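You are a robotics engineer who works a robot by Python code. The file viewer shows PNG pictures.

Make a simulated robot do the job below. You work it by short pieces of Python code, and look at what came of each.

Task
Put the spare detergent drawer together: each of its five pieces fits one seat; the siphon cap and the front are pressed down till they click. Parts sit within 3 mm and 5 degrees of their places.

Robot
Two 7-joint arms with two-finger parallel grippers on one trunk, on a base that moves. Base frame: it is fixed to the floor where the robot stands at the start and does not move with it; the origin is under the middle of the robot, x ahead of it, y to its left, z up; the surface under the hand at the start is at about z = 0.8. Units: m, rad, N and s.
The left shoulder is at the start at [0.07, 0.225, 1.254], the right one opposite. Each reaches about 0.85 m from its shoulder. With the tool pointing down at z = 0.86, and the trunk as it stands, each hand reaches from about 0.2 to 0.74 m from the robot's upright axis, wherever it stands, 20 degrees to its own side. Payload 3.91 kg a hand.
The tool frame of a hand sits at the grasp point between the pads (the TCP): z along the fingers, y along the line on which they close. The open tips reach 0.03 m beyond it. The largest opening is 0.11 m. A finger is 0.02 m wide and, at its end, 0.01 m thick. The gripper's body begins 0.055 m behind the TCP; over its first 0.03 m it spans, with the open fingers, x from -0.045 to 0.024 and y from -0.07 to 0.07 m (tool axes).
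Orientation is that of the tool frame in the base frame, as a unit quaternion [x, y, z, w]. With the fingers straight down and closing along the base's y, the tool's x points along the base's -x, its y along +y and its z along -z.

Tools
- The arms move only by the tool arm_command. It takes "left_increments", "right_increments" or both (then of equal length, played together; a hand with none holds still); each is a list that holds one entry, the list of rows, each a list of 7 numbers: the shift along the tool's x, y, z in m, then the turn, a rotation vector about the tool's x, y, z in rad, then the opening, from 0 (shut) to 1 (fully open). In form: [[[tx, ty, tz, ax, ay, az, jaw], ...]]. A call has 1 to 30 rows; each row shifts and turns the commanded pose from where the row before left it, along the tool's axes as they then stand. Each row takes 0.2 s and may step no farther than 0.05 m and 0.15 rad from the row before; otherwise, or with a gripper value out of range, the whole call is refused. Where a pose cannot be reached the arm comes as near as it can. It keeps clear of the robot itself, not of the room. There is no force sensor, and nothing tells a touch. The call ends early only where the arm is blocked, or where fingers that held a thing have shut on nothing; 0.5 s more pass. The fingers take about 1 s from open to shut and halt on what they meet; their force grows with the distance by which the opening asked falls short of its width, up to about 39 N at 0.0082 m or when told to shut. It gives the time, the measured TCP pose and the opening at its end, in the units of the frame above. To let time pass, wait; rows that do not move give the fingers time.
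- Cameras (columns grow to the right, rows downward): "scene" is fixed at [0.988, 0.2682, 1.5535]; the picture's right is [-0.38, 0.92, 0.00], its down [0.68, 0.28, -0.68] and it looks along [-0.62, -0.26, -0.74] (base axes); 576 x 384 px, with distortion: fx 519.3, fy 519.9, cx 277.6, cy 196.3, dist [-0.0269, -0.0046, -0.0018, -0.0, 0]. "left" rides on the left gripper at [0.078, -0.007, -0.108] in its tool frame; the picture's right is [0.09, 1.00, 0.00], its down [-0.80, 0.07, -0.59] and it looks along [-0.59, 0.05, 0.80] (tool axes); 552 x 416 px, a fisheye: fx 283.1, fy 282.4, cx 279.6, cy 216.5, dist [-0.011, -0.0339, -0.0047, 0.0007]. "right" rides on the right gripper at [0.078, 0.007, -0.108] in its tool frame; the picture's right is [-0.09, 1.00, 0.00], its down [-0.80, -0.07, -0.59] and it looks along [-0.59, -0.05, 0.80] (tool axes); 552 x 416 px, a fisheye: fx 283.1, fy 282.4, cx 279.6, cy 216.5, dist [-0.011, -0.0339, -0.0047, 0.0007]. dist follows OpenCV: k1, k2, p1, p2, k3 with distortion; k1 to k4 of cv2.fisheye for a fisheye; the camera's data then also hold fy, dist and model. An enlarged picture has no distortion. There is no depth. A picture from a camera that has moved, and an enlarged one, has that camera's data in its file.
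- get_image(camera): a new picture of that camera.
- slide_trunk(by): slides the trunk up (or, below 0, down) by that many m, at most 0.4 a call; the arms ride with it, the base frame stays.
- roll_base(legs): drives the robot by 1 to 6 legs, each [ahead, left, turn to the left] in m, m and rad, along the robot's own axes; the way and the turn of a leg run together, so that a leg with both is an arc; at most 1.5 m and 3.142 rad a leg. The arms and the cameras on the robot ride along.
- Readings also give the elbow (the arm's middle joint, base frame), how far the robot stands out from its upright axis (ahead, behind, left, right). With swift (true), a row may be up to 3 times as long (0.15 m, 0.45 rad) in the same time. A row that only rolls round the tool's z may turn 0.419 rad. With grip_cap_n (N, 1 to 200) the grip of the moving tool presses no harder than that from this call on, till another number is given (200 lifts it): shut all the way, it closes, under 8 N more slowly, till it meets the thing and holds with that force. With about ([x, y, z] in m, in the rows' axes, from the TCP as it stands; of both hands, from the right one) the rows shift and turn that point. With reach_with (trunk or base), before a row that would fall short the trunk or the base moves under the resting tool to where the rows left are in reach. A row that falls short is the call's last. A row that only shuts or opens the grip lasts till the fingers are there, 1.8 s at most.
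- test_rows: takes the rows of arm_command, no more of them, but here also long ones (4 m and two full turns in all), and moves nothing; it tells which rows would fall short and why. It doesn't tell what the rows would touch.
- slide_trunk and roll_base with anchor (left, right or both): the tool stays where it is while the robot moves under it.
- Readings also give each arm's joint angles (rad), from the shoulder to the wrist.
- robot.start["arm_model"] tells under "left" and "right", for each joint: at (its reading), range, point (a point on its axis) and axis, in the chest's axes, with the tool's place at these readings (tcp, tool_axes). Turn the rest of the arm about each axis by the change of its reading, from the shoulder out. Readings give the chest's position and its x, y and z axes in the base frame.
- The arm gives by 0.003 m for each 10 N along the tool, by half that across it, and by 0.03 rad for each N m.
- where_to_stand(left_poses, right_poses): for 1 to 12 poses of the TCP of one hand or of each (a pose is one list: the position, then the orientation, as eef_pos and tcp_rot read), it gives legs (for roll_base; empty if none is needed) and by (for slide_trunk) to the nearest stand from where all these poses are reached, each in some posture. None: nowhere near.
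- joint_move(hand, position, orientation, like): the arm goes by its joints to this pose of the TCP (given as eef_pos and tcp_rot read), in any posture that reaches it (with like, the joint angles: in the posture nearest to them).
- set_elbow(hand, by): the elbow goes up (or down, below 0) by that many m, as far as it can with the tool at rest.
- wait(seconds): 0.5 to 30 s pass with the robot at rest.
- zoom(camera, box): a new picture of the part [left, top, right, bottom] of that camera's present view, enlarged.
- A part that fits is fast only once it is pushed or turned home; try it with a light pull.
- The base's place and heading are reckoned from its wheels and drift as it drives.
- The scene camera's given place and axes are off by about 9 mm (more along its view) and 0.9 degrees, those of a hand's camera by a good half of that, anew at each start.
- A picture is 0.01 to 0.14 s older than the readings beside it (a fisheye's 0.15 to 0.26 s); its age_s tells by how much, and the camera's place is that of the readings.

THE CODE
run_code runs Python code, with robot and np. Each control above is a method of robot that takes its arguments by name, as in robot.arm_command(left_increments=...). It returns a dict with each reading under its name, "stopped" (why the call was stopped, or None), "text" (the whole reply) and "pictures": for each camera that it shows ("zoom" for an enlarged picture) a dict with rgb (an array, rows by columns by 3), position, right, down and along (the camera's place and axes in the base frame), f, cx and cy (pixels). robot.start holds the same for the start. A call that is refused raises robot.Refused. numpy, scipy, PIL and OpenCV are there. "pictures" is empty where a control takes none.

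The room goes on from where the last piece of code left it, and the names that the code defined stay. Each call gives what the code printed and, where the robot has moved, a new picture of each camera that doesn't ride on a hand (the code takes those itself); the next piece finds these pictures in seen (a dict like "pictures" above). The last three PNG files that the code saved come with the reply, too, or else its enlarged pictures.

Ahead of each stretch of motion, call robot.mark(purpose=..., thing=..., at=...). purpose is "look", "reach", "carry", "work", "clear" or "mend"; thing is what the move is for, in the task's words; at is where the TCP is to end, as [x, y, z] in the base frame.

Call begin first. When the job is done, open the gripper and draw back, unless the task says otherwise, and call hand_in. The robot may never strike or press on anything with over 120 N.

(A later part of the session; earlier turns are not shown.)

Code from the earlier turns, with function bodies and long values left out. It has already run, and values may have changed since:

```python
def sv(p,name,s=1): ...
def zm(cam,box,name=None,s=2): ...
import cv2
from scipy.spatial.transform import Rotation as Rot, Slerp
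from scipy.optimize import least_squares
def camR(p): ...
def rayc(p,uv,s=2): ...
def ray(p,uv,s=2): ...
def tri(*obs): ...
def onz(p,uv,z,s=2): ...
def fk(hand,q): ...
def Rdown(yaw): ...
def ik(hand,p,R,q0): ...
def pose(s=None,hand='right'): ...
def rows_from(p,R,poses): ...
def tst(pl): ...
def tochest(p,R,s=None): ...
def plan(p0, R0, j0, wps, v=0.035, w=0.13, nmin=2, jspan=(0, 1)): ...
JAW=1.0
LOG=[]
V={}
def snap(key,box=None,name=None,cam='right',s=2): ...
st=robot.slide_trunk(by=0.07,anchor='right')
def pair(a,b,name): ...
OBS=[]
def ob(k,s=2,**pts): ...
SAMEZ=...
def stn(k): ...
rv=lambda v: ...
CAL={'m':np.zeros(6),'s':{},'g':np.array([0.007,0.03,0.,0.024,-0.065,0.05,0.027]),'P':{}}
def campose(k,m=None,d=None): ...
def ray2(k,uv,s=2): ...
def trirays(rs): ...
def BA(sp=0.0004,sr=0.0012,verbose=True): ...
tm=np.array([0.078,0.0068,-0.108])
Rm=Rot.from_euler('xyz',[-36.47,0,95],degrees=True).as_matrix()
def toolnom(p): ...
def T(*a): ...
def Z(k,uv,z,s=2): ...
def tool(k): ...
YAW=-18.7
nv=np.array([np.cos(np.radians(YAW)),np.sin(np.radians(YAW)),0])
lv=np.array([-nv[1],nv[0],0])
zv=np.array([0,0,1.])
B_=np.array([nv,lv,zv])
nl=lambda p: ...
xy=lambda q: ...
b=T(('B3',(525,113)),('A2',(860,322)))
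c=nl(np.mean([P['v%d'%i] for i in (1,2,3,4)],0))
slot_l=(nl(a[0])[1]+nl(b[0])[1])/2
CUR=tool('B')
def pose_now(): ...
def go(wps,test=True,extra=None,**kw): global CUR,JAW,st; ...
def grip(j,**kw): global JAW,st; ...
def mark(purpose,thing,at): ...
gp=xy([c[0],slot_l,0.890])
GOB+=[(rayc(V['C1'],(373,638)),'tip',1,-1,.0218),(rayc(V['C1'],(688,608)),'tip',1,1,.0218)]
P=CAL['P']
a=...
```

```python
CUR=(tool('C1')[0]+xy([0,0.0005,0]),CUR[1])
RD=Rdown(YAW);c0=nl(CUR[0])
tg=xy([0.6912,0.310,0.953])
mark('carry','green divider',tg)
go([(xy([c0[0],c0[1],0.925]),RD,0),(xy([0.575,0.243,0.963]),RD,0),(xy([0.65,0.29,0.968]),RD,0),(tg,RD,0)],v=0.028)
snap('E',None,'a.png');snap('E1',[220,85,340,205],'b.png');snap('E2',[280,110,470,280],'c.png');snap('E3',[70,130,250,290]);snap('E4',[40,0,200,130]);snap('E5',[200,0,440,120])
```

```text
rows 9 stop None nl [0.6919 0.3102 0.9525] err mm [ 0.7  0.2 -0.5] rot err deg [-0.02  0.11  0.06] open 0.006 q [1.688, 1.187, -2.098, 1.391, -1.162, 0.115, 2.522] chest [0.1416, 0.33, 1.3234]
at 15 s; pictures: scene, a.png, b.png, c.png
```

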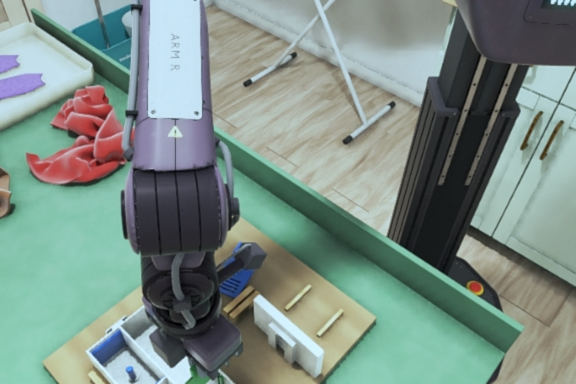

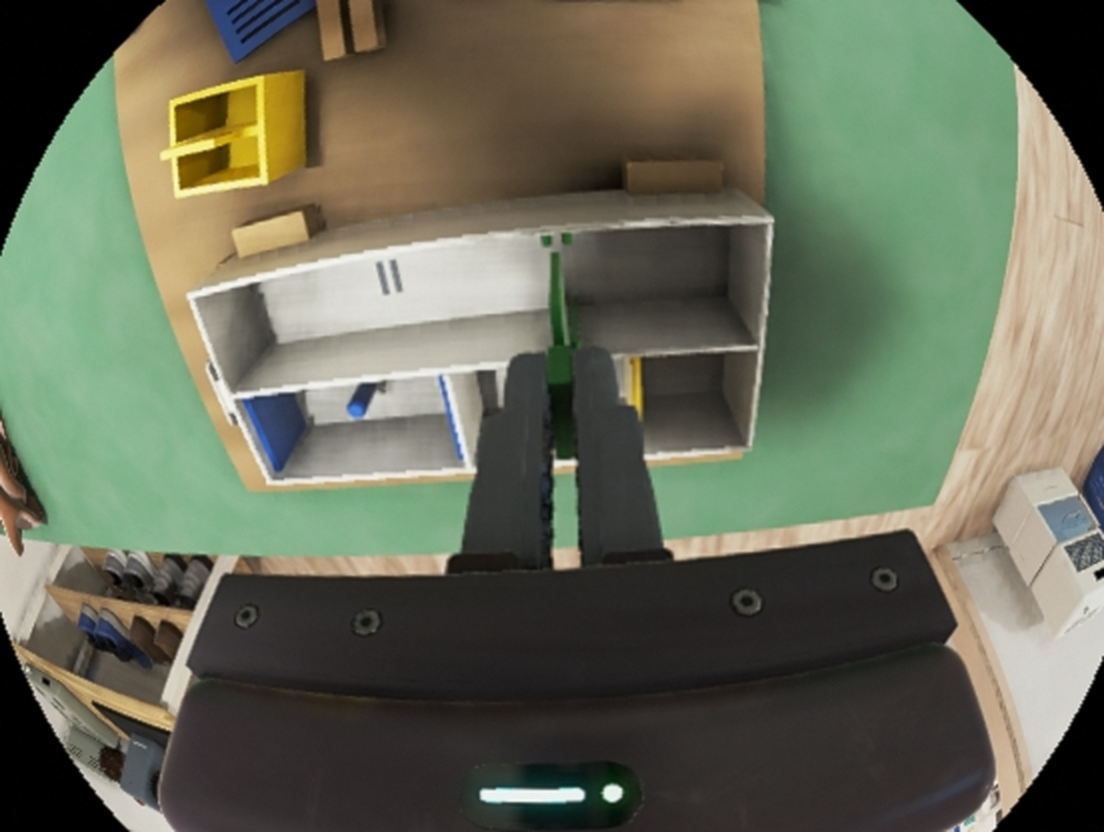

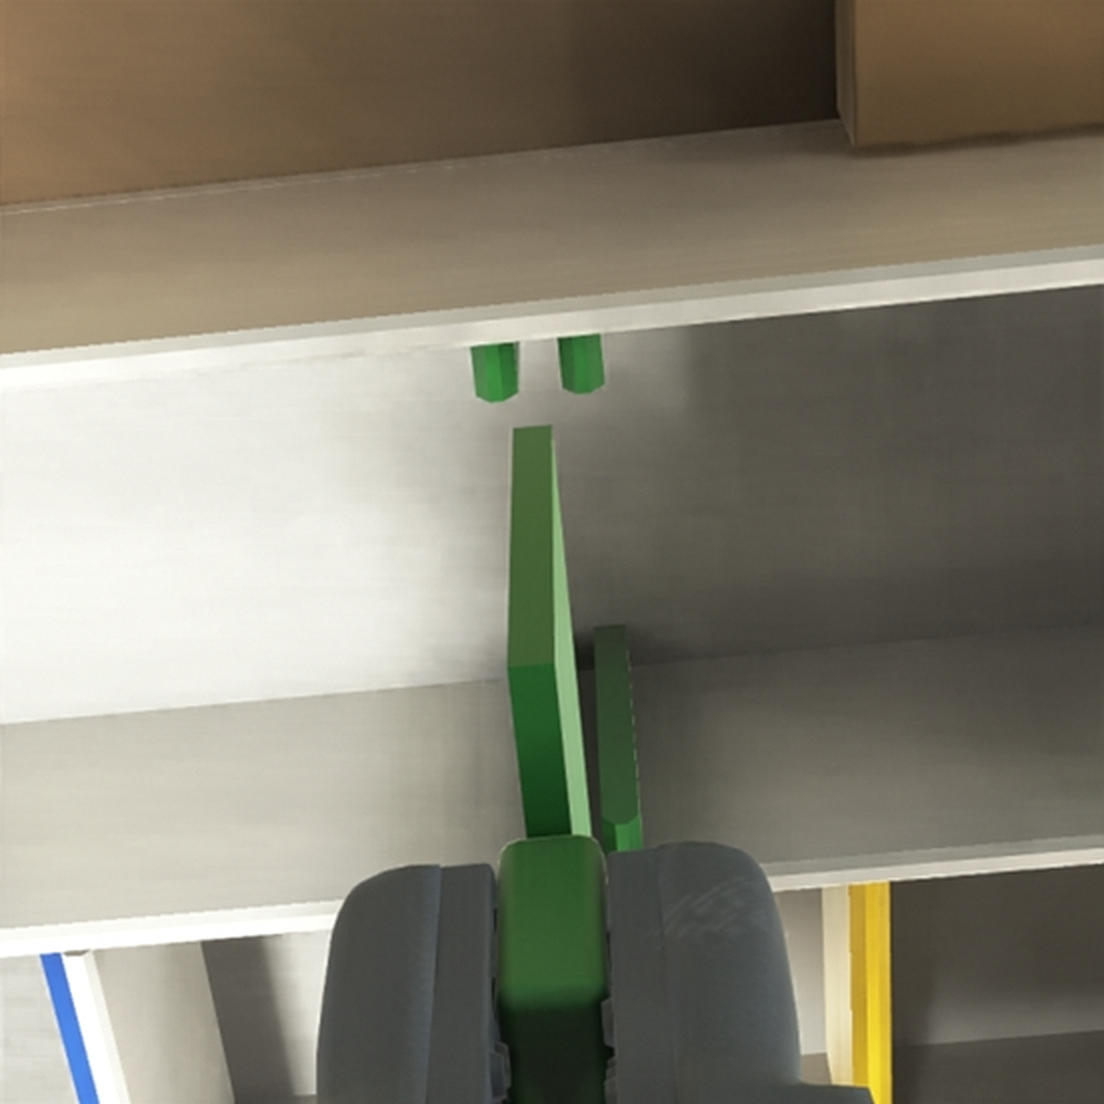

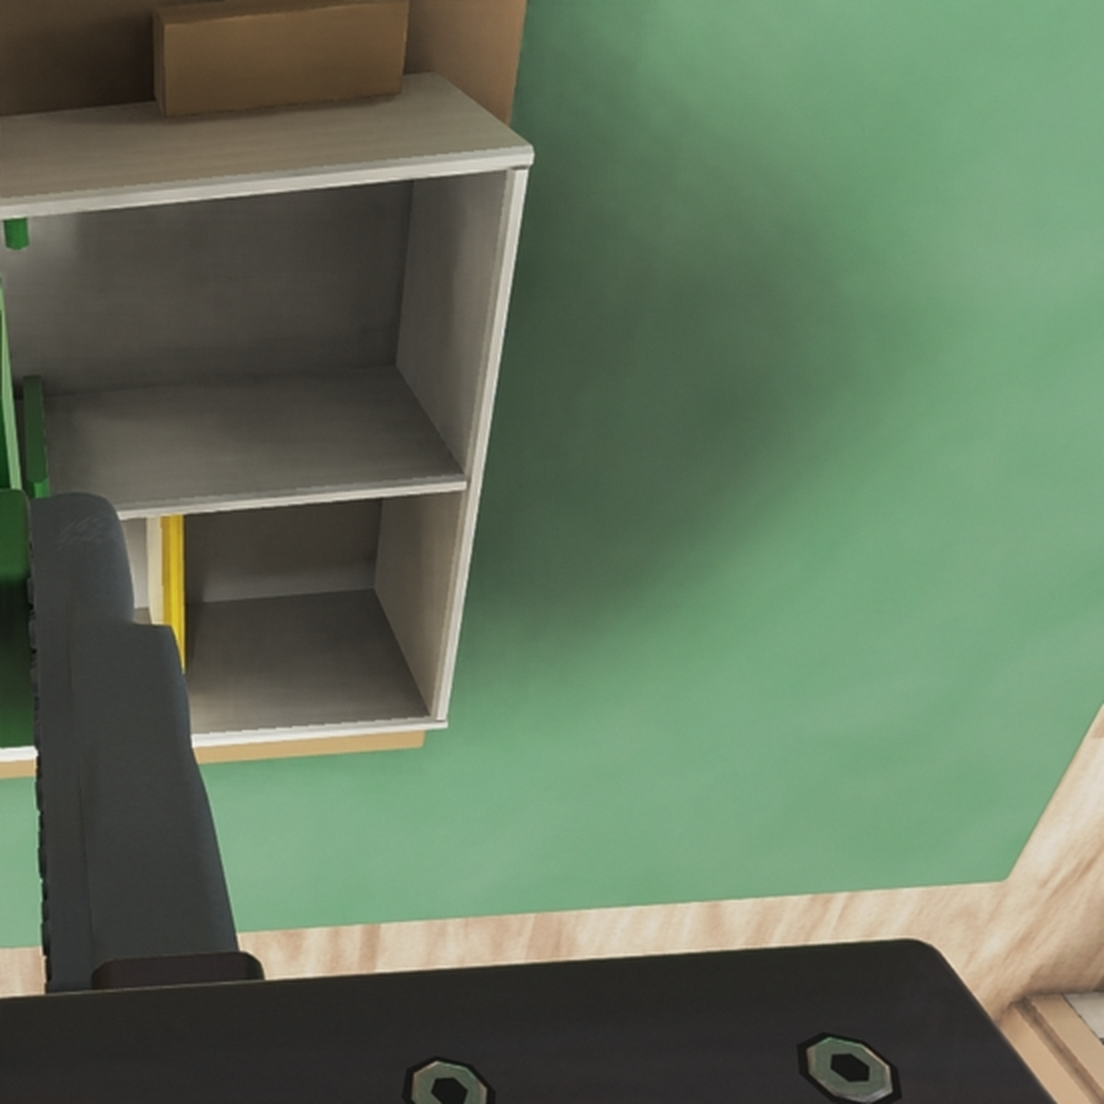

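```python
snap('E3',[88,110,245,250],'a.png');snap('E4',[78,15,195,110],'b.png');snap('E2',[290,72,400,235],'c.png')
```

```text
at 15 s; pictures: a.png, b.png, c.png
```

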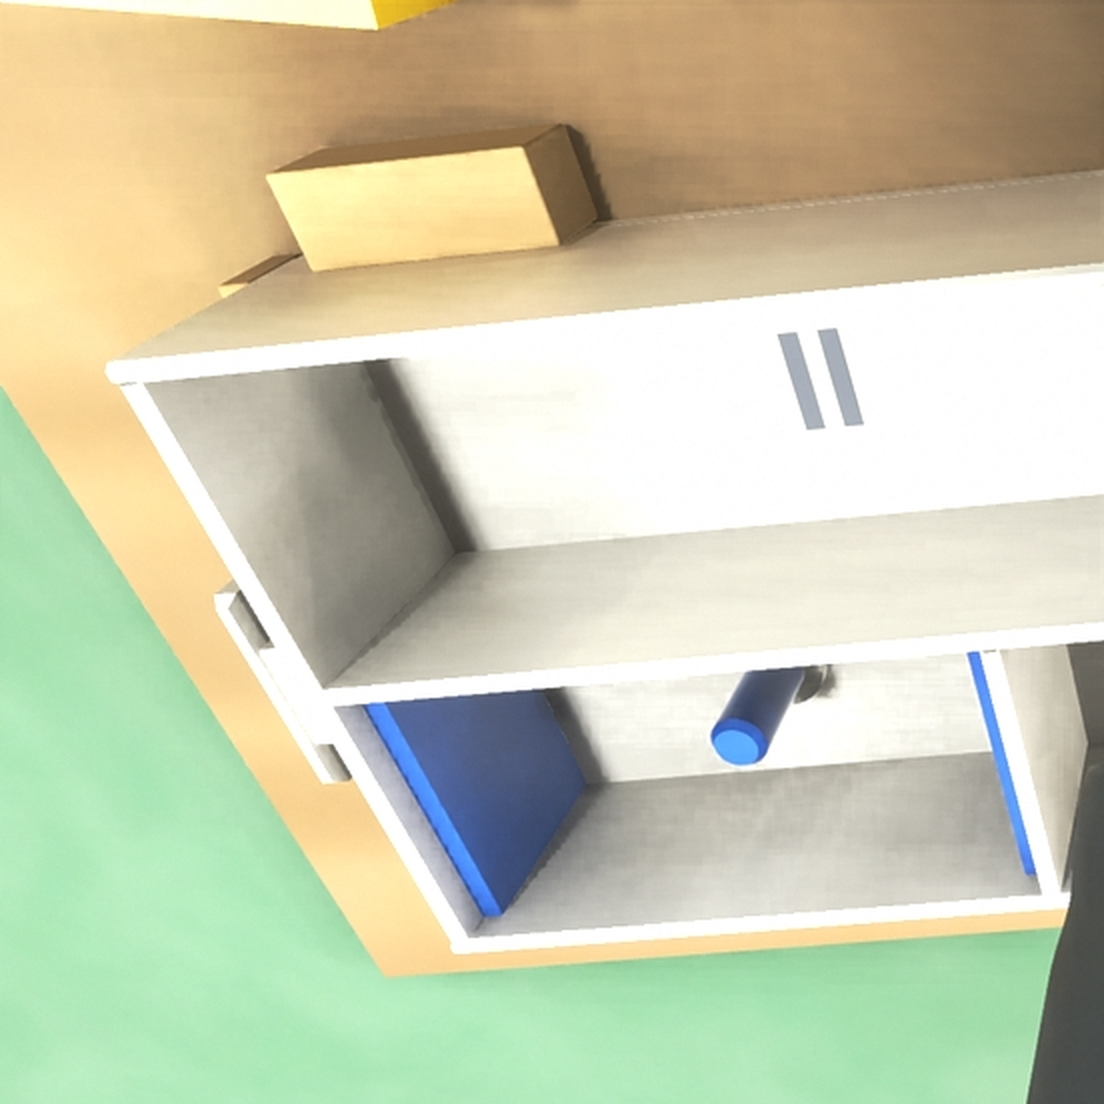

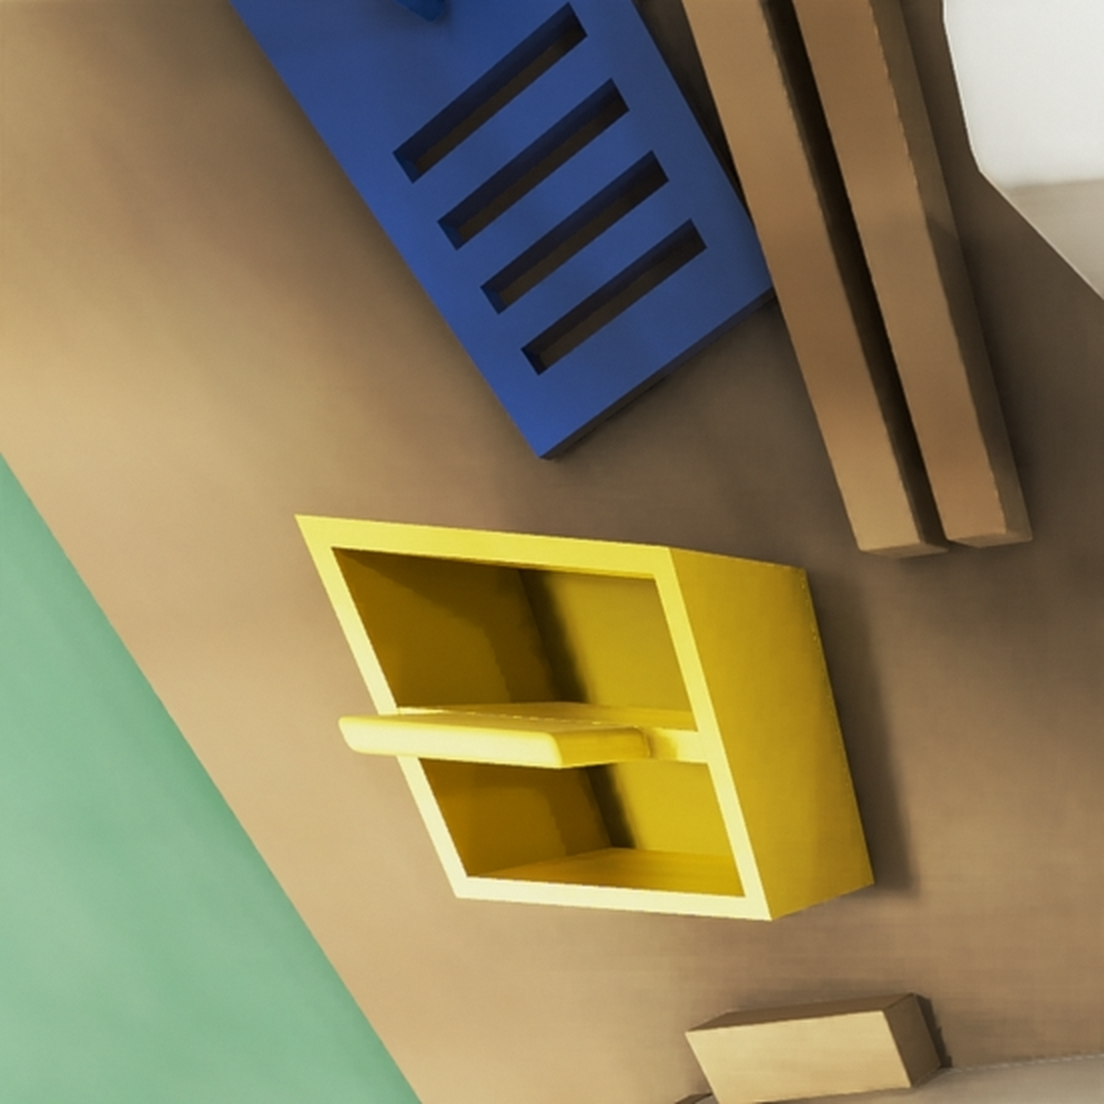

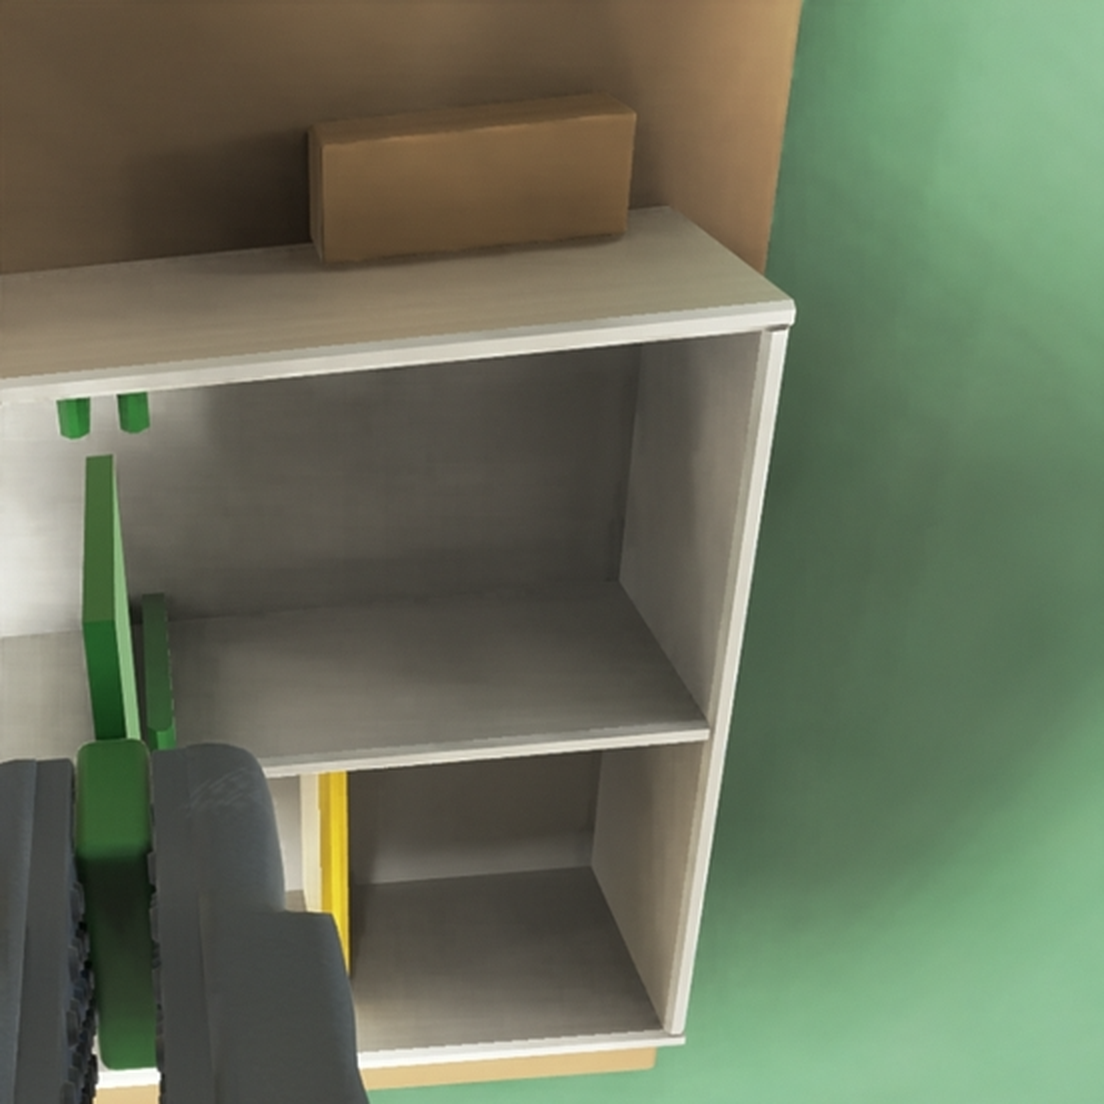

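```python
ob('E3',dNR=(105,364),dFR=(455,952),post=(738,742),j1=(266,176),j2=(523,148),j3=(559,245),j4=(313,271),m1=(778,334),m2=(836,328),m3=(863,424),m4=(807,430),b4=(386,976))
ob('Za',m1=(809,549),m4=(740,610),m2=(841,581),m3=(773,644),j1=(727,206),j2=(853,325))
ob('Ra',j1=(433,517),j2=(571,546),j3=(550,584),j4=(415,557),b4=(21,846))
ob('E4',s1=(393,152),s2=(569,2),s3=(586,35),s4=(412,183),s5=(521,349),s6=(692,219),s7=(706,246),s8=(538,376),g4=(540,457),cupA=(295,515),cupB=(456,897),cupC=(772,920),cupD=(668,548),j1=(686,1032),j2=(882,1011),j3=(909,1087))
ob('E2',k1=(321,146),k2=(636,114),k3=(627,234),k4=(325,263),dNL=(794,303),dFL=(685,1043))
ob('R1a',dFL=(693,1088))
SAMEZ[5]+=['j1','j2','j3','j4'];SAMEZ.append(['m1','m2','m3','m4'])
BA(sp=0.0006)
P=CAL['P']
for n in ('dNR','dFR','dNL','dFL','post','v1','v2','v3','v4','cap','f1','f3','b1','b2','b4','m1','m3','g1','cupA'): print(n,nl(P[n]))
def ypr(R): return np.degrees(nl(Rot.from_matrix(R@RD.T).as_rotvec())).round(2)
for k in('B','C1','E1'): print(k,nl(tool(k)[0]),ypr(tool(k)[1]))
def onpl(k,uv,ax,val,s=2):
    o,d=ray2(k,uv,s);o=nl(o);d=nl(d);return o+d*(val-o[ax])/d[ax]
def intool(k,uv,ax,val,s=2):
    m=CAL['m'];o=tm+m[:3];d=rv(m[3:])@Rm@rayc(V[k],uv,s);return o+d*(val-o[ax])/d[ax]
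t,R=tool('C1');vt=[R.T@(P['v%d'%i]-t) for i in (1,2,3,4)];print('div in tool',vt)
xn=(vt[0][0]+vt[1][0])/2
for uv in [(513,428),(551,425),(508,667),(554,664)]:
    a=intool('E1',uv,0,xn);t,R=tool('E1');print(uv,a,nl(t+R@a))
print('at pick bottom',intool('D1',(508,240),0,xn),onpl('C1',(509,238),2,P['b1'][2]))
for uv in [(472,348),(518,344),(559,339),(600,336),(497,402),(583,393),(622,824)]: print(uv,onpl('E1',uv,2,0.860))
for uv in [(300,326),(300,340),(300,360),(300,902),(300,910),(300,932),(900,852),(900,864),(900,880)]: print(uv,onpl('E1',uv,2,P['dNR'][2]))
```

```text
rms px 0.42 mount mm [ 4.8466 -0.1678  3.0681] +- [0.4912 0.2496 2.0141] deg [-0.1023 -0.6923  0.5487] +- [0.0602 0.0943 0.0914] g [ 0.0096  0.0288  0.0006  0.0232 -0.0646  0.0456  0.025 ]
grip res [ 0.1 -0.4 -0.2 -0.7  0.  -0.3  0.4  0.6  0.7 -0.2 -0.2  0.1  0.1 -0.3 -0.2  0.1 -0.2  0.1  0.1  0.1 -0.2 -0.   0.1  0.6]
bad [('R1b', 'cupD', [1.5, 1.6]), ('A4', 'g1', [-1.1, 1.9])]
scene [-12.49  -2.16 -13.7 ] [0.37 0.28 1.24]
left0 [-4.64 -3.7   1.91] [-0.06  0.13  0.54]
right0 [ 0.09 -0.71 -3.26] [-0.2  -0.57 -0.02]
r3.8 [0.32 0.22 0.38] [-0.01 -0.04  0.03]
r7.8 [ 0.09 -0.32  0.19] [ 0.07 -0.   -0.04]
r9.9 [ 0.71 -0.65 -1.94] [ 0.02  0.03 -0.  ]
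r11.4 [-0.93  0.82  0.61] [-0.09  0.01  0.01]
r15.4 [-0.27  0.03 -0.18] [-0.02 -0.    0.02]
dNR [0.6646 0.1499 0.8623]
dFR [0.774  0.1496 0.8623]
dNL [0.6648 0.39   0.8623]
dFL [0.7742 0.3903 0.8623]
post [0.746  0.2058 0.8434]
v1 [0.5297 0.2319 0.8567]
v2 [0.5298 0.2348 0.8569]
v3 [0.5789 0.2318 0.8574]
v4 [0.5789 0.2348 0.8575]
cap [0.5017 0.1003 0.843 ]
f1 [0.5508 0.2949 0.8201]
f3 [0.5539 0.3749 0.8201]
b1 [0.4248 0.0854 0.8096]
b2 [0.4253 0.4058 0.8096]
b4 [0.8238 0.0852 0.8096]
m1 [0.6838 0.2248 0.8152]
m3 [0.7008 0.2347 0.8152]
g1 [0.4677 0.1429 0.8148]
cupA [0.5762 0.16   0.853 ]
B [0.5564 0.2352 0.9502] [-0.15 -0.2  -0.99]
C1 [0.5508 0.2362 0.891 ] [-0.22  0.01 -0.15]
E1 [0.6915 0.3099 0.9518] [-0.04  0.04 -0.07]
div in tool [array([ 0.0211, -0.0042,  0.0343]), array([ 0.0209, -0.0013,  0.0342]), array([-0.0282, -0.0042,  0.0336]), array([-0.0282, -0.0012,  0.0336])]
(513, 428) [ 0.021  -0.0016  0.0779] [0.6705 0.3082 0.8739]
(551, 425) [0.021  0.0014 0.0778] [0.6705 0.3112 0.8741]
(508, 667) [ 0.021  -0.0015  0.0333] [0.6705 0.3083 0.9185]
(554, 664) [0.021  0.0014 0.0331] [0.6705 0.3113 0.9187]
at pick bottom [ 0.021  -0.0006  0.0778] [0.5308 0.2353 0.8096]
(472, 348) [0.6682 0.3049 0.86  ]
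(518, 344) [0.6683 0.3087 0.86  ]
(559, 339) [0.6682 0.3122 0.86  ]
(600, 336) [0.6683 0.3156 0.86  ]
(497, 402) [0.6729 0.3065 0.86  ]
(583, 393) [0.6728 0.3137 0.86  ]
(622, 824) [0.7135 0.3138 0.86  ]
(300, 326) [0.6644 0.2913 0.8623]
(300, 340) [0.6655 0.2911 0.8623]
(300, 360) [0.6671 0.2909 0.8623]
(300, 902) [0.7175 0.2826 0.8623]
(300, 910) [0.7183 0.2825 0.8623]
(300, 932) [0.7207 0.2821 0.8623]
(900, 852) [0.7178 0.3396 0.8623]
(900, 864) [0.719  0.3396 0.8623]
(900, 880) [0.7208 0.3396 0.8623]
at 15 s; pictures: none, as the robot has not moved
```

```python
snap('E1b',[220,85,340,205])
def shift(a,b,box):
    x0,y0,x1,y1=box
    A=cv2.cvtColor(V[a]['rgb'].astype(np.uint8),cv2.COLOR_RGB2GRAY)[y0:y1,x0:x1].astype(np.float32);Bq=cv2.cvtColor(V[b]['rgb'].astype(np.uint8),cv2.COLOR_RGB2GRAY)[y0:y1,x0:x1].astype(np.float32)
    w=np.eye(2,3,dtype=np.float32);c,w=cv2.findTransformECC(A,Bq,w,cv2.MOTION_TRANSLATION);return w[:,2],c
print(shift('E1','E1b',(200,130,340,205)),V['E1']['position'],V['E1b']['position'],V['E1b']['age_s'],V['E1']['age_s'])
for k in V:
    if V[k]['cam']=='right': print(k,V[k]['position'],V[k]['along'],V[k]['age_s'],end=' | ')
```

```text
(array([0.0108, 0.0077], dtype=float32), 0.9999431719491304) [0.6829 0.1032 1.0595] [0.6829 0.1032 1.0595] 0.216 0.216
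R1 [0.5308 0.3573 1.1952] [ 0.5634  0.1845 -0.8053] 0.219 | R1a [0.5308 0.3573 1.1952] [ 0.5634  0.1845 -0.8053] 0.219 | R1b [0.5308 0.3573 1.1952] [ 0.5634  0.1845 -0.8053] 0.219 | A [0.5263 0.1468 1.1269] [ 0.5775 -0.1316 -0.8058] 0.231 | A1 [0.5263 0.1468 1.1269] [ 0.5775 -0.1316 -0.8058] 0.231 | A2 [0.5263 0.1468 1.1269] [ 0.5775 -0.1316 -0.8058] 0.231 | A3 [0.5263 0.1468 1.1269] [ 0.5775 -0.1316 -0.8058] 0.231 | A4 [0.5263 0.1468 1.1269] [ 0.5775 -0.1316 -0.8058] 0.231 | FL [0.5263 0.1468 1.1269] [ 0.5775 -0.1316 -0.8058] 0.231 | FR [0.5263 0.1468 1.1269] [ 0.5775 -0.1316 -0.8058] 0.231 | SL [0.5263 0.1468 1.1269] [ 0.5775 -0.1316 -0.8058] 0.231 | SR [0.5263 0.1468 1.1269] [ 0.5775 -0.1316 -0.8058] 0.231 | B [0.5301 0.0791 1.0605] [ 0.5423 -0.2518 -0.8017] 0.223 | B1 [0.5301 0.0791 1.0605] [ 0.5423 -0.2518 -0.8017] 0.223 | B2 [0.5301 0.0791 1.0605] [ 0.5423 -0.2518 -0.8017] 0.223 | B3 [0.5301 0.0791 1.0605] [ 0.5423 -0.2518 -0.8017] 0.223 | B4 [0.5301 0.0791 1.0605] [ 0.5423 -0.2518 -0.8017] 0.223 | B5 [0.5301 0.0791 1.0605] [ 0.5423 -0.2518 -0.8017] 0.223 | B6 [0.5301 0.0791 1.0605] [ 0.5423 -0.2518 -0.8017] 0.223 | C [0.5268 0.0785 0.9992] [ 0.542  -0.2418 -0.8048] 0.234 | C1 [0.5268 0.0785 0.9992] [ 0.542  -0.2418 -0.8048] 0.234 | C2 [0.5268 0.0785 0.9992] [ 0.542  -0.2418 -0.8048] 0.234 | C3 [0.5268 0.0785 0.9992] [ 0.542  -0.2418 -0.8048] 0.234 | C4 [0.5268 0.0785 0.9992] [ 0.542  -0.2418 -0.8048] 0.234 | C5 [0.5268 0.0785 0.9992] [ 0.542  -0.2418 -0.8048] 0.234 | D1 [0.5267 0.0794 0.999 ] [ 0.5447 -0.2385 -0.8039] 0.244 | E [0.6829 0.1032 1.0595] [ 0.5434 -0.2407 -0.8042] 0.216 | E1 [0.6829 0.1032 1.0595] [ 0.5434 -0.2407 -0.8042] 0.216 | E2 [0.6829 0.1032 1.0595] [ 0.5434 -0.2407 -0.8042] 0.216 | E3 [0.6829 0.1032 1.0595] [ 0.5434 -0.2407 -0.8042] 0.216 | E4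 [0.6829 0.1032 1.0595] [ 0.5434 -0.2407 -0.8042] 0.216 | E5 [0.6829 0.1032 1.0595] [ 0.5434 -0.2407 -0.8042] 0.216 | E1b [0.6829 0.1032 1.0595] [ 0.5434 -0.2407 -0.8042] 0.216 |
at 15 s; pictures: 098_zoom.png
```

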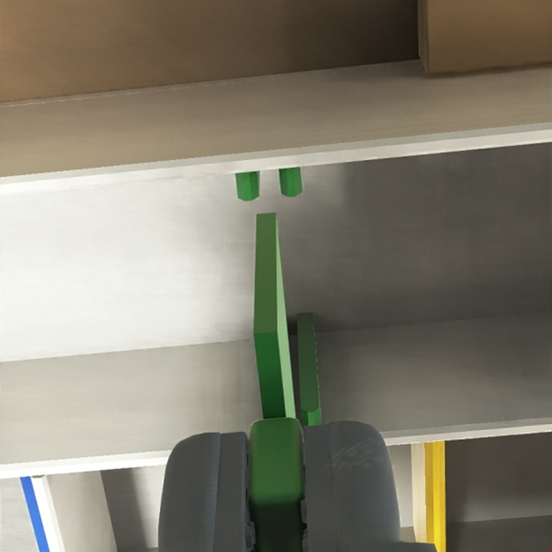

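```python
CUR=tool('E1');c0=nl(CUR[0])
tg=xy([c0[0]-0.0024,c0[1]+0.0005,0.9425])
mark('carry','green divider',xy([c0[0]-0.0024,c0[1]+0.0005,0.893]))
go([(tg,RD,0)],v=0.006)
snap('F1',[235,95,325,185],'a.png');snap('F2',[290,72,410,245],'b.png');snap('F3',[80,110,245,260],'c.png')
```

```text
rows 3 stop None nl [0.69   0.3101 0.9429] err mm [ 0.9 -0.3  0.4] rot err deg [0.11 0.02 0.06] open 0.006 q [1.667, 1.183, -2.098, 1.393, -1.14, 0.11, 2.529] chest [0.1414, 0.3298, 1.3234]
at 16 s; pictures: scene, a.png, b.png, c.png
```

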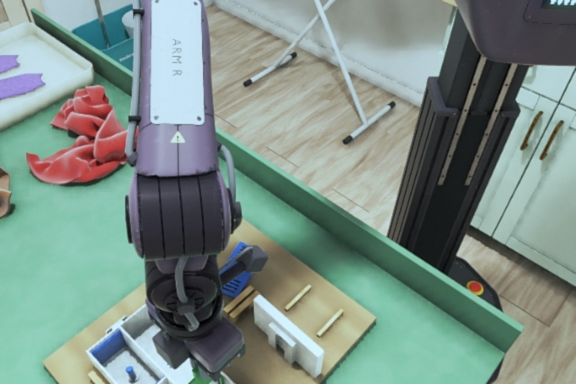

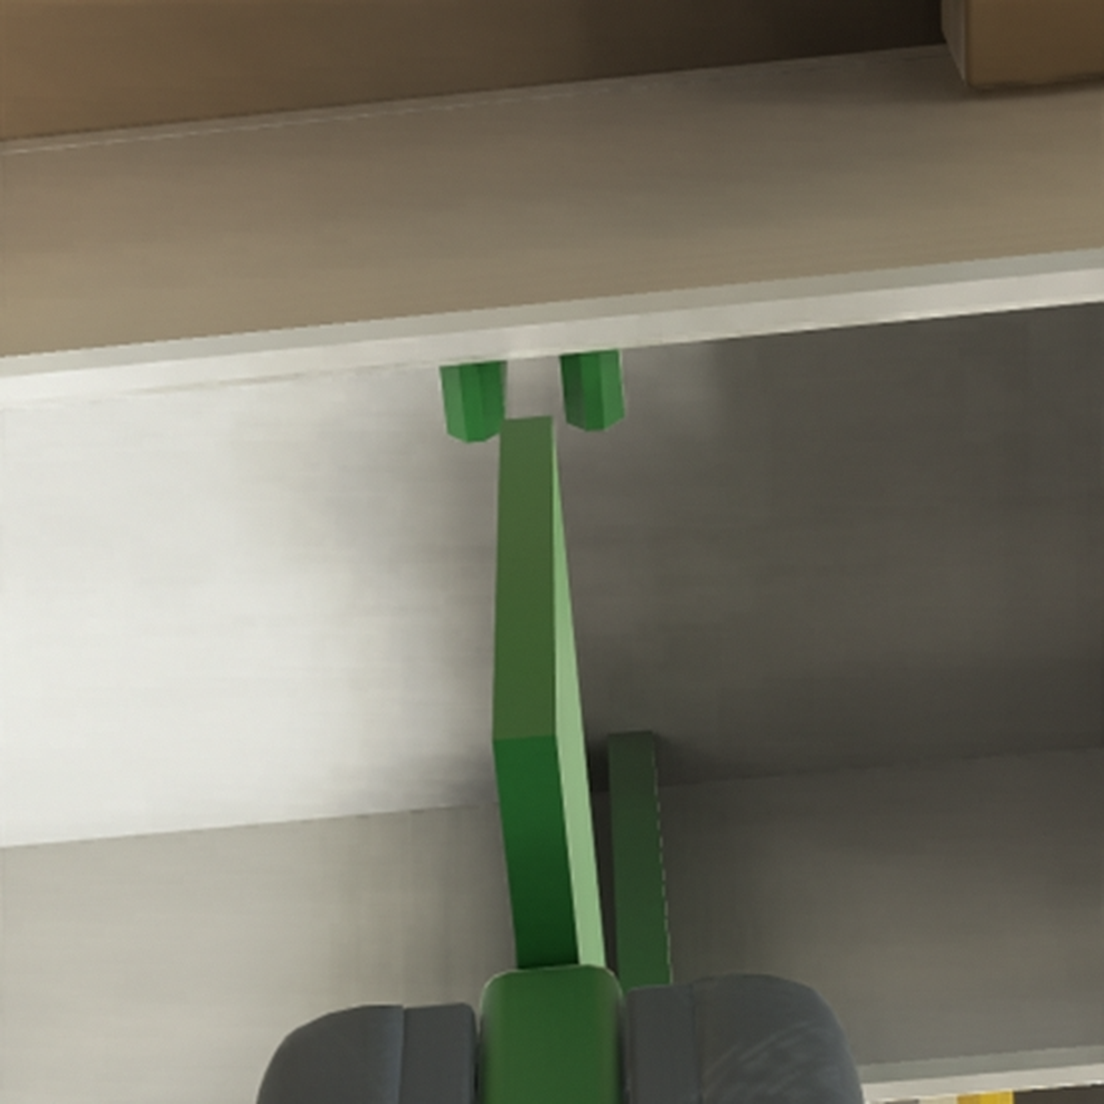

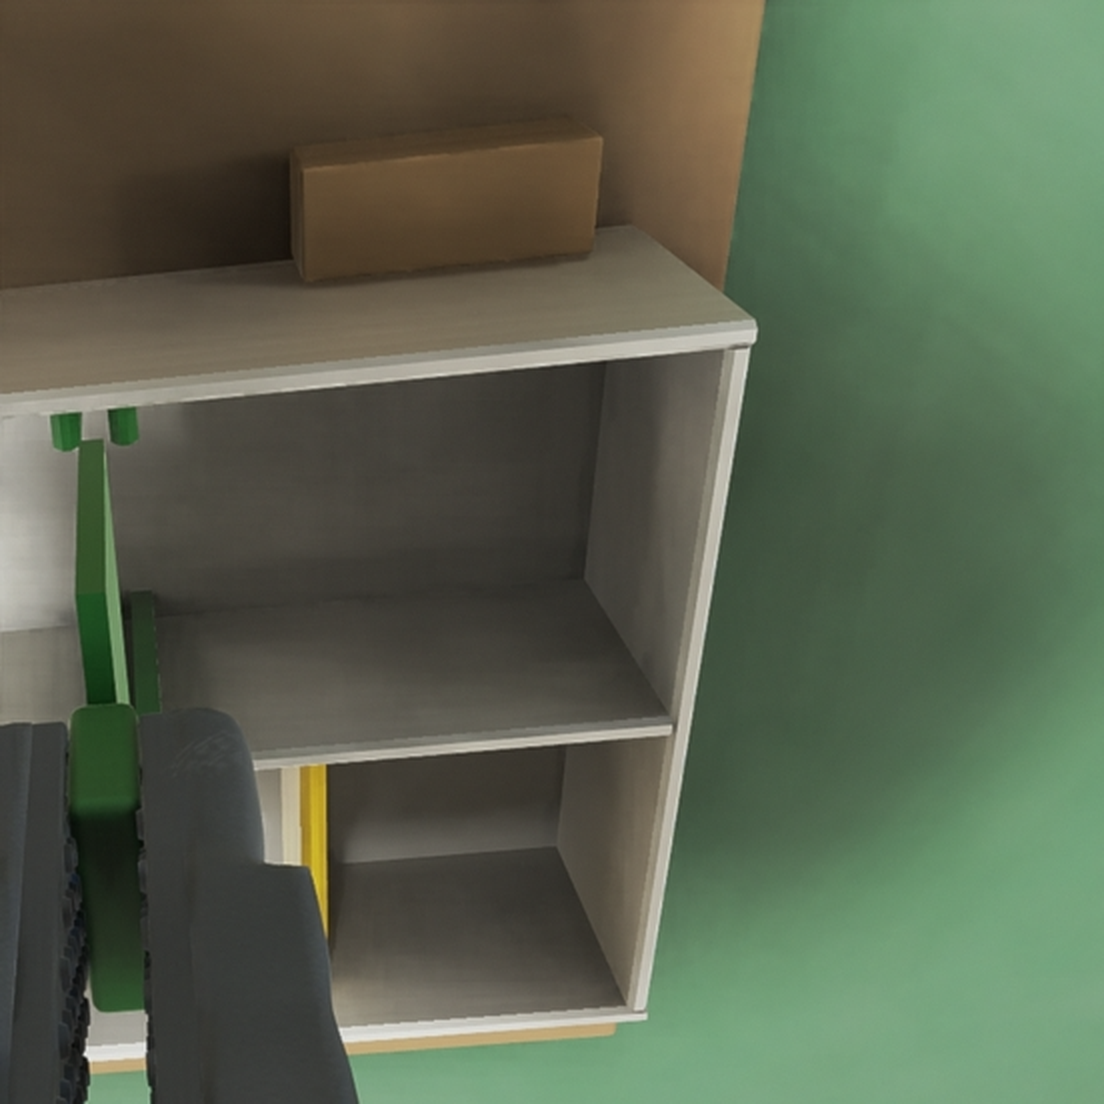

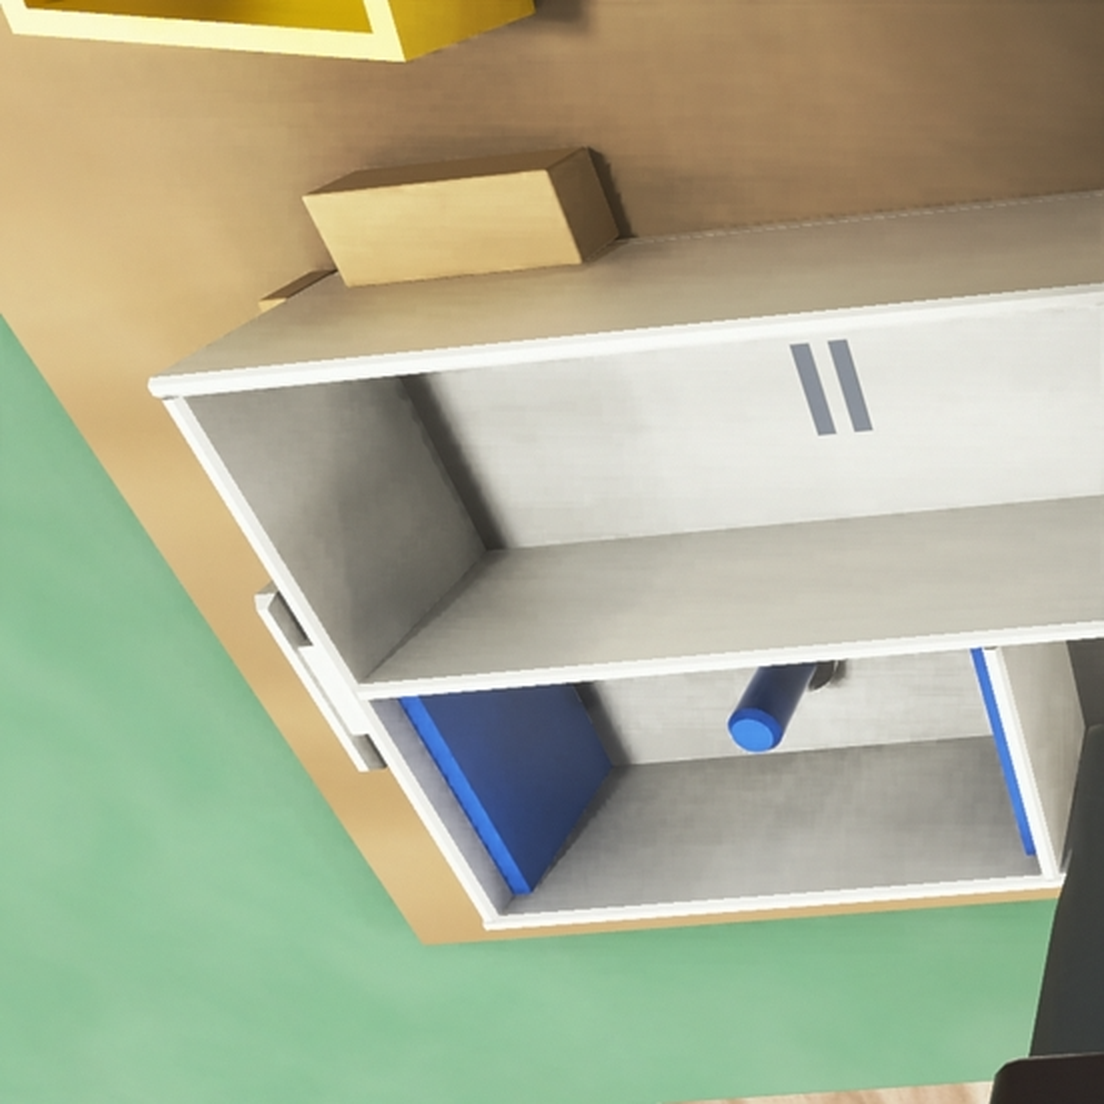

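```python
def loc(k,sp=0.001,sr=0.0012):
    s=stn(k);O=[o for o in OBS if stn(o[0])==s and o[1] in CAL['P']]
    def f(d):
        o,R=campose(k,None,d);r=[d[:3]/sp,d[3:]/sr]
        for kk,n,dd,_ in O:
            c=R.T@(CAL['P'][n]-o);r.append((c[:2]/c[2]-dd[:2]/dd[2])*V[kk]['f']/0.7)
        return np.concatenate(r)
    r=least_squares(f,np.zeros(6),x_scale=0.001,loss='soft_l1');CAL['s'][s]=r.x
    print('loc',k,'n',len(O),'rms',(0.7*np.sqrt((r.fun[6:]**2).mean())).round(2),'d',(nl(r.x[:3])*1000).round(1),'tool',nl(tool(k)[0]),ypr(tool(k)[1]))
ob('F2',k1=(302,169),k2=(603,137),k3=(593,252),k4=(305,281),dNL=(755,321),dFL=(647,1018))
ob('F3',dNR=(149,379),dFR=(487,928),post=(754,731),j1=(303,197),j2=(546,170),j3=(581,263),j4=(348,287),m1=(790,345),m2=(846,339),m3=(872,430),m4=(818,435),b4=(423,944),cupC=(406,61))
loc('F1')
t,R=tool('F1')
for uv in [(501,420),(552,416),(493,740),(555,735)]:
    a=intool('F1',uv,0,xn);print(uv,a,nl(t+R@a))
for uv in [(474,442),(595,430)]: print(uv,onpl('F1',uv,2,0.860))
```

```text
loc F1 n 19 rms 0.41 d [ 0.8 -0.1  1.5] tool [0.6905 0.31   0.9449] [ 0.03  0.02 -0.07]
(501, 420) [ 0.021  -0.0016  0.0779] [0.6695 0.3084 0.867 ]
(552, 416) [0.021  0.0014 0.0777] [0.6695 0.3115 0.8672]
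(493, 740) [ 0.021  -0.0016  0.0334] [0.6695 0.3084 0.9115]
(555, 735) [0.021  0.0014 0.0333] [0.6695 0.3114 0.9116]
(474, 442) [0.673  0.3063 0.86  ]
(595, 430) [0.673  0.3138 0.86  ]
at 16 s; pictures: none, as the robot has not moved
```

```python
print([l[1]['t'] for l in LOG])
st=robot.wait(seconds=0.5);print(st['t'],nl(pose()[0]))
snap('G1',[235,95,325,185],'a.png')
print(shift('F1','G1',(200,140,340,200)),V['F1']['position'],V['G1']['position'])
```

```text
[7.8, 9.9, 11.4, 15.4, 16.3]
16.8 [0.69   0.3101 0.9429]
(array([1.69  , 8.5762], dtype=float32), 0.9912895701975597) [0.681  0.1045 1.0518] [0.6809 0.1045 1.0519]
at 17 s; pictures: scene, a.png
```

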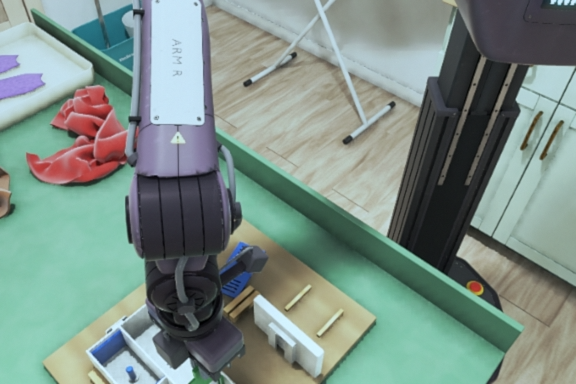

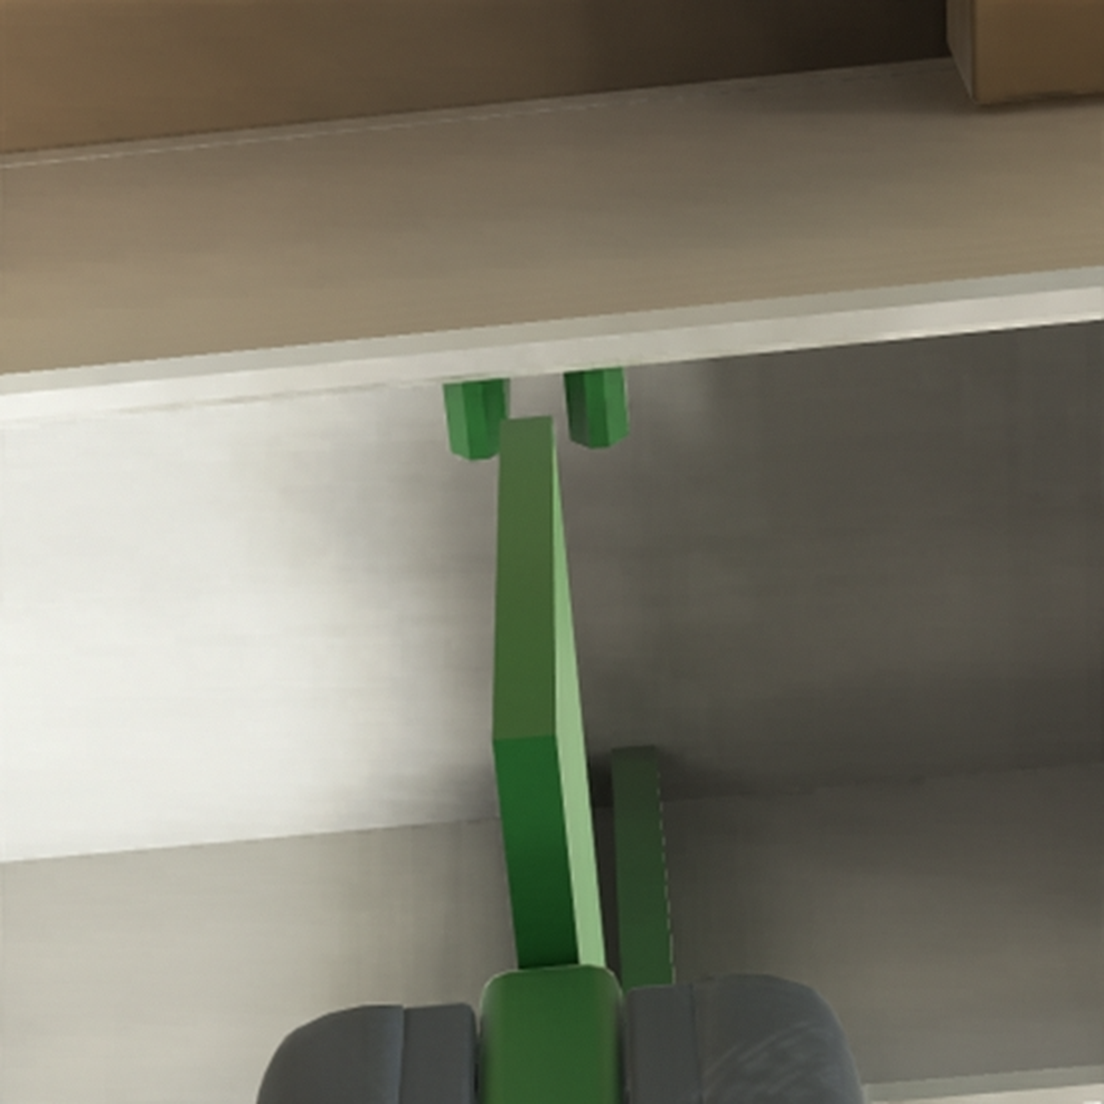

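```python
def uvof(k,d): p=V[k];return np.array([p['f']*d[0]/d[2]+p['cx'],p['f']*d[1]/d[2]+p['cy']])
def proj(k,X):
    o,R=campose(k);return uvof(k,R.T@(np.array(X)-o))
gray=lambda k:cv2.cvtColor(V[k]['rgb'].astype(np.uint8),cv2.COLOR_RGB2GRAY)
def track(k,skip=(),h=13,sr=16,thr=0.88):
    # match map points into picture k, from the nearest earlier view, warped by the level plane through the point
    out=0;o,R=campose(k);G=V[k]['rgb'].astype(np.uint8)
    for n,X in CAL['P'].items():
        if any(n.startswith(s) for s in tuple(skip)+GONE): continue
        if (R.T@(X-o))[2]<0.02: continue
        u=proj(k,X)
        if min(u)<h+sr+1 or max(u)>551-h-sr-1: continue
        cands=[b for b in OBS if b[1]==n and stn(b[0])!=stn(k) and b[3]!='auto' and V[b[0]]['cam']=='right']
        if not cands: continue
        un=lambda v:v/np.linalg.norm(v)
        b=max(cands,key=lambda b:un(X-campose(b[0])[0])@un(X-o))
        Q=[X+np.array(e)*0.003 for e in((1,1,0),(1,-1,0),(-1,-1,0),(-1,1,0))]
        a1=np.array([proj(b[0],q) for q in Q])+uvof(b[0],b[2])-proj(b[0],X);a2=np.array([proj(k,q) for q in Q])-u+h
        tp=cv2.warpPerspective(V[b[0]]['rgb'].astype(np.uint8),cv2.getPerspectiveTransform(a1.astype('f'),a2.astype('f')),(2*h+1,2*h+1),borderMode=cv2.BORDER_REPLICATE)
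        x,y=np.round(u).astype(int);M=cv2.matchTemplate(G[y-h-sr:y+h+sr+1,x-h-sr:x+h+sr+1],tp,cv2.TM_CCOEFF_NORMED)
        j,i=np.unravel_index(M.argmax(),M.shape)
        if M[j,i]<thr or not(0<i<2*sr and 0<j<2*sr): continue
        sub=lambda a,b,c:0.5*(a-c)/(a-2*b+c)
        OBS.append((k,n,rayc(V[k],(x-sr+i+sub(*M[j,i-1:i+2]),y-sr+j+sub(*M[j-1:j+2,i])),1),'auto'));out+=1
    return out
GONE=('v',)
def autoloc(keys,skip=()):
    global OBS
    s=stn(keys[0])
    OBS=[o for o in OBS if not(o[0] in keys and o[3]=='auto')]
    for k in keys: track(k,skip)
    loc(keys[0])
    OBS=[o for o in OBS if not(stn(o[0])==s and o[3]=='auto' and np.linalg.norm(proj(o[0],CAL['P'][o[1]])-uvof(o[0],o[2]))>1.8)]
    loc(keys[0]);print([o[1] for o in OBS if stn(o[0])==s])
snap('G2',[280,62,420,255]);snap('G3',[70,90,245,270]);snap('G4',[70,15,195,120])
autoloc(['G2','G3','G4'])
t,R=tool('G1')
for uv in [(501,420),(552,416)]:
    a=intool('G1',uv,0,xn);print(uv,a,nl(t+R@a))
for uv in [(477,460),(599,448)]: print(uv,onpl('G1',uv,2,0.860))
sv(V['G4'],'a.png',1)
```

```text
loc G2 n 35 rms 0.39 d [ 0.2 -0.2 -0.4] tool [0.6899 0.3098 0.943 ] [ 0.   -0.06 -0.09]
loc G2 n 35 rms 0.39 d [ 0.2 -0.2 -0.4] tool [0.6899 0.3098 0.943 ] [ 0.   -0.06 -0.09]
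['dNL', 'k1', 'k2', 'k3', 'k4', 'dFL', 'dNR', 'dFR', 'post', 'cupB', 'cupC', 'j1', 'j2', 'j3', 'j4', 'm1', 'm2', 'm3', 'm4', 'b4', 'cupB', 'cupC', 'cupD', 'cupA', 'g4', 's1', 's2', 's3', 's4', 's5', 's6', 's7', 's8', 'j1', 'j2']
(501, 420) [ 0.021  -0.0016  0.0779] [0.669  0.3083 0.8651]
(552, 416) [0.021  0.0014 0.0777] [0.669  0.3113 0.8652]
(477, 460) [0.673  0.3063 0.86  ]
(599, 448) [0.673  0.3138 0.86  ]
at 17 s; pictures: a.png
```

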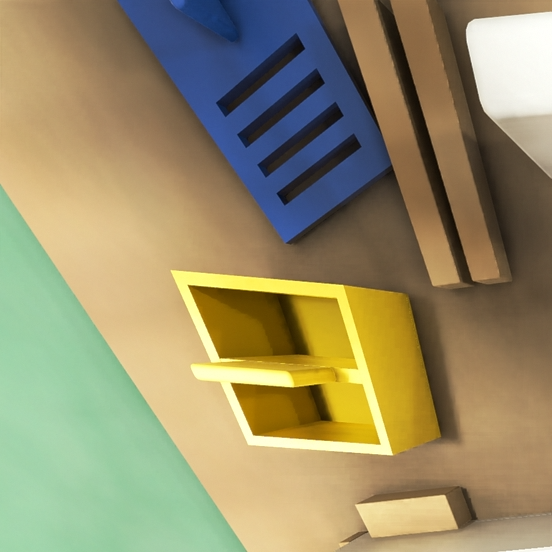

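```python
def rest(n=2,j=None): return [[0,0,0,0,0,0,JAW if j is None else j]]*n
CUR=tool('G1');c0=nl(CUR[0]);a,b=c0[0]-0.0008,c0[1]+0.0003
mark('carry','green divider',xy([a,b,0.893]))
go([(xy([a,b,0.941]),RD,0),(xy([a,b,0.931]),RD,0)],v=0.005)
if nl(pose()[0])[2]<0.933:
    go([(xy([a,b,0.8925]),RD,0)],v=0.009,extra=rest())
snap('H1',[220,100,340,235],'a.png');snap('H',None,'b.png')
```

```text
rows 4 stop None nl [0.6886 0.3101 0.932 ] err mm [-0.5 -0.1  1. ] rot err deg [0.   0.   0.06] open 0.006 q [1.632, 1.173, -2.098, 1.381, -1.107, 0.108, 2.532] chest [0.1414, 0.3299, 1.3234]
rows 8 stop None nl [0.6888 0.3112 0.8955] err mm [-0.3  1.   3. ] rot err deg [-0.19 -0.26 -0.19] open 0.006 q [1.529, 1.122, -2.096, 1.314, -1.014, 0.113, 2.538] chest [0.1394, 0.3304, 1.323]
at 20 s; pictures: scene, a.png, b.png
```

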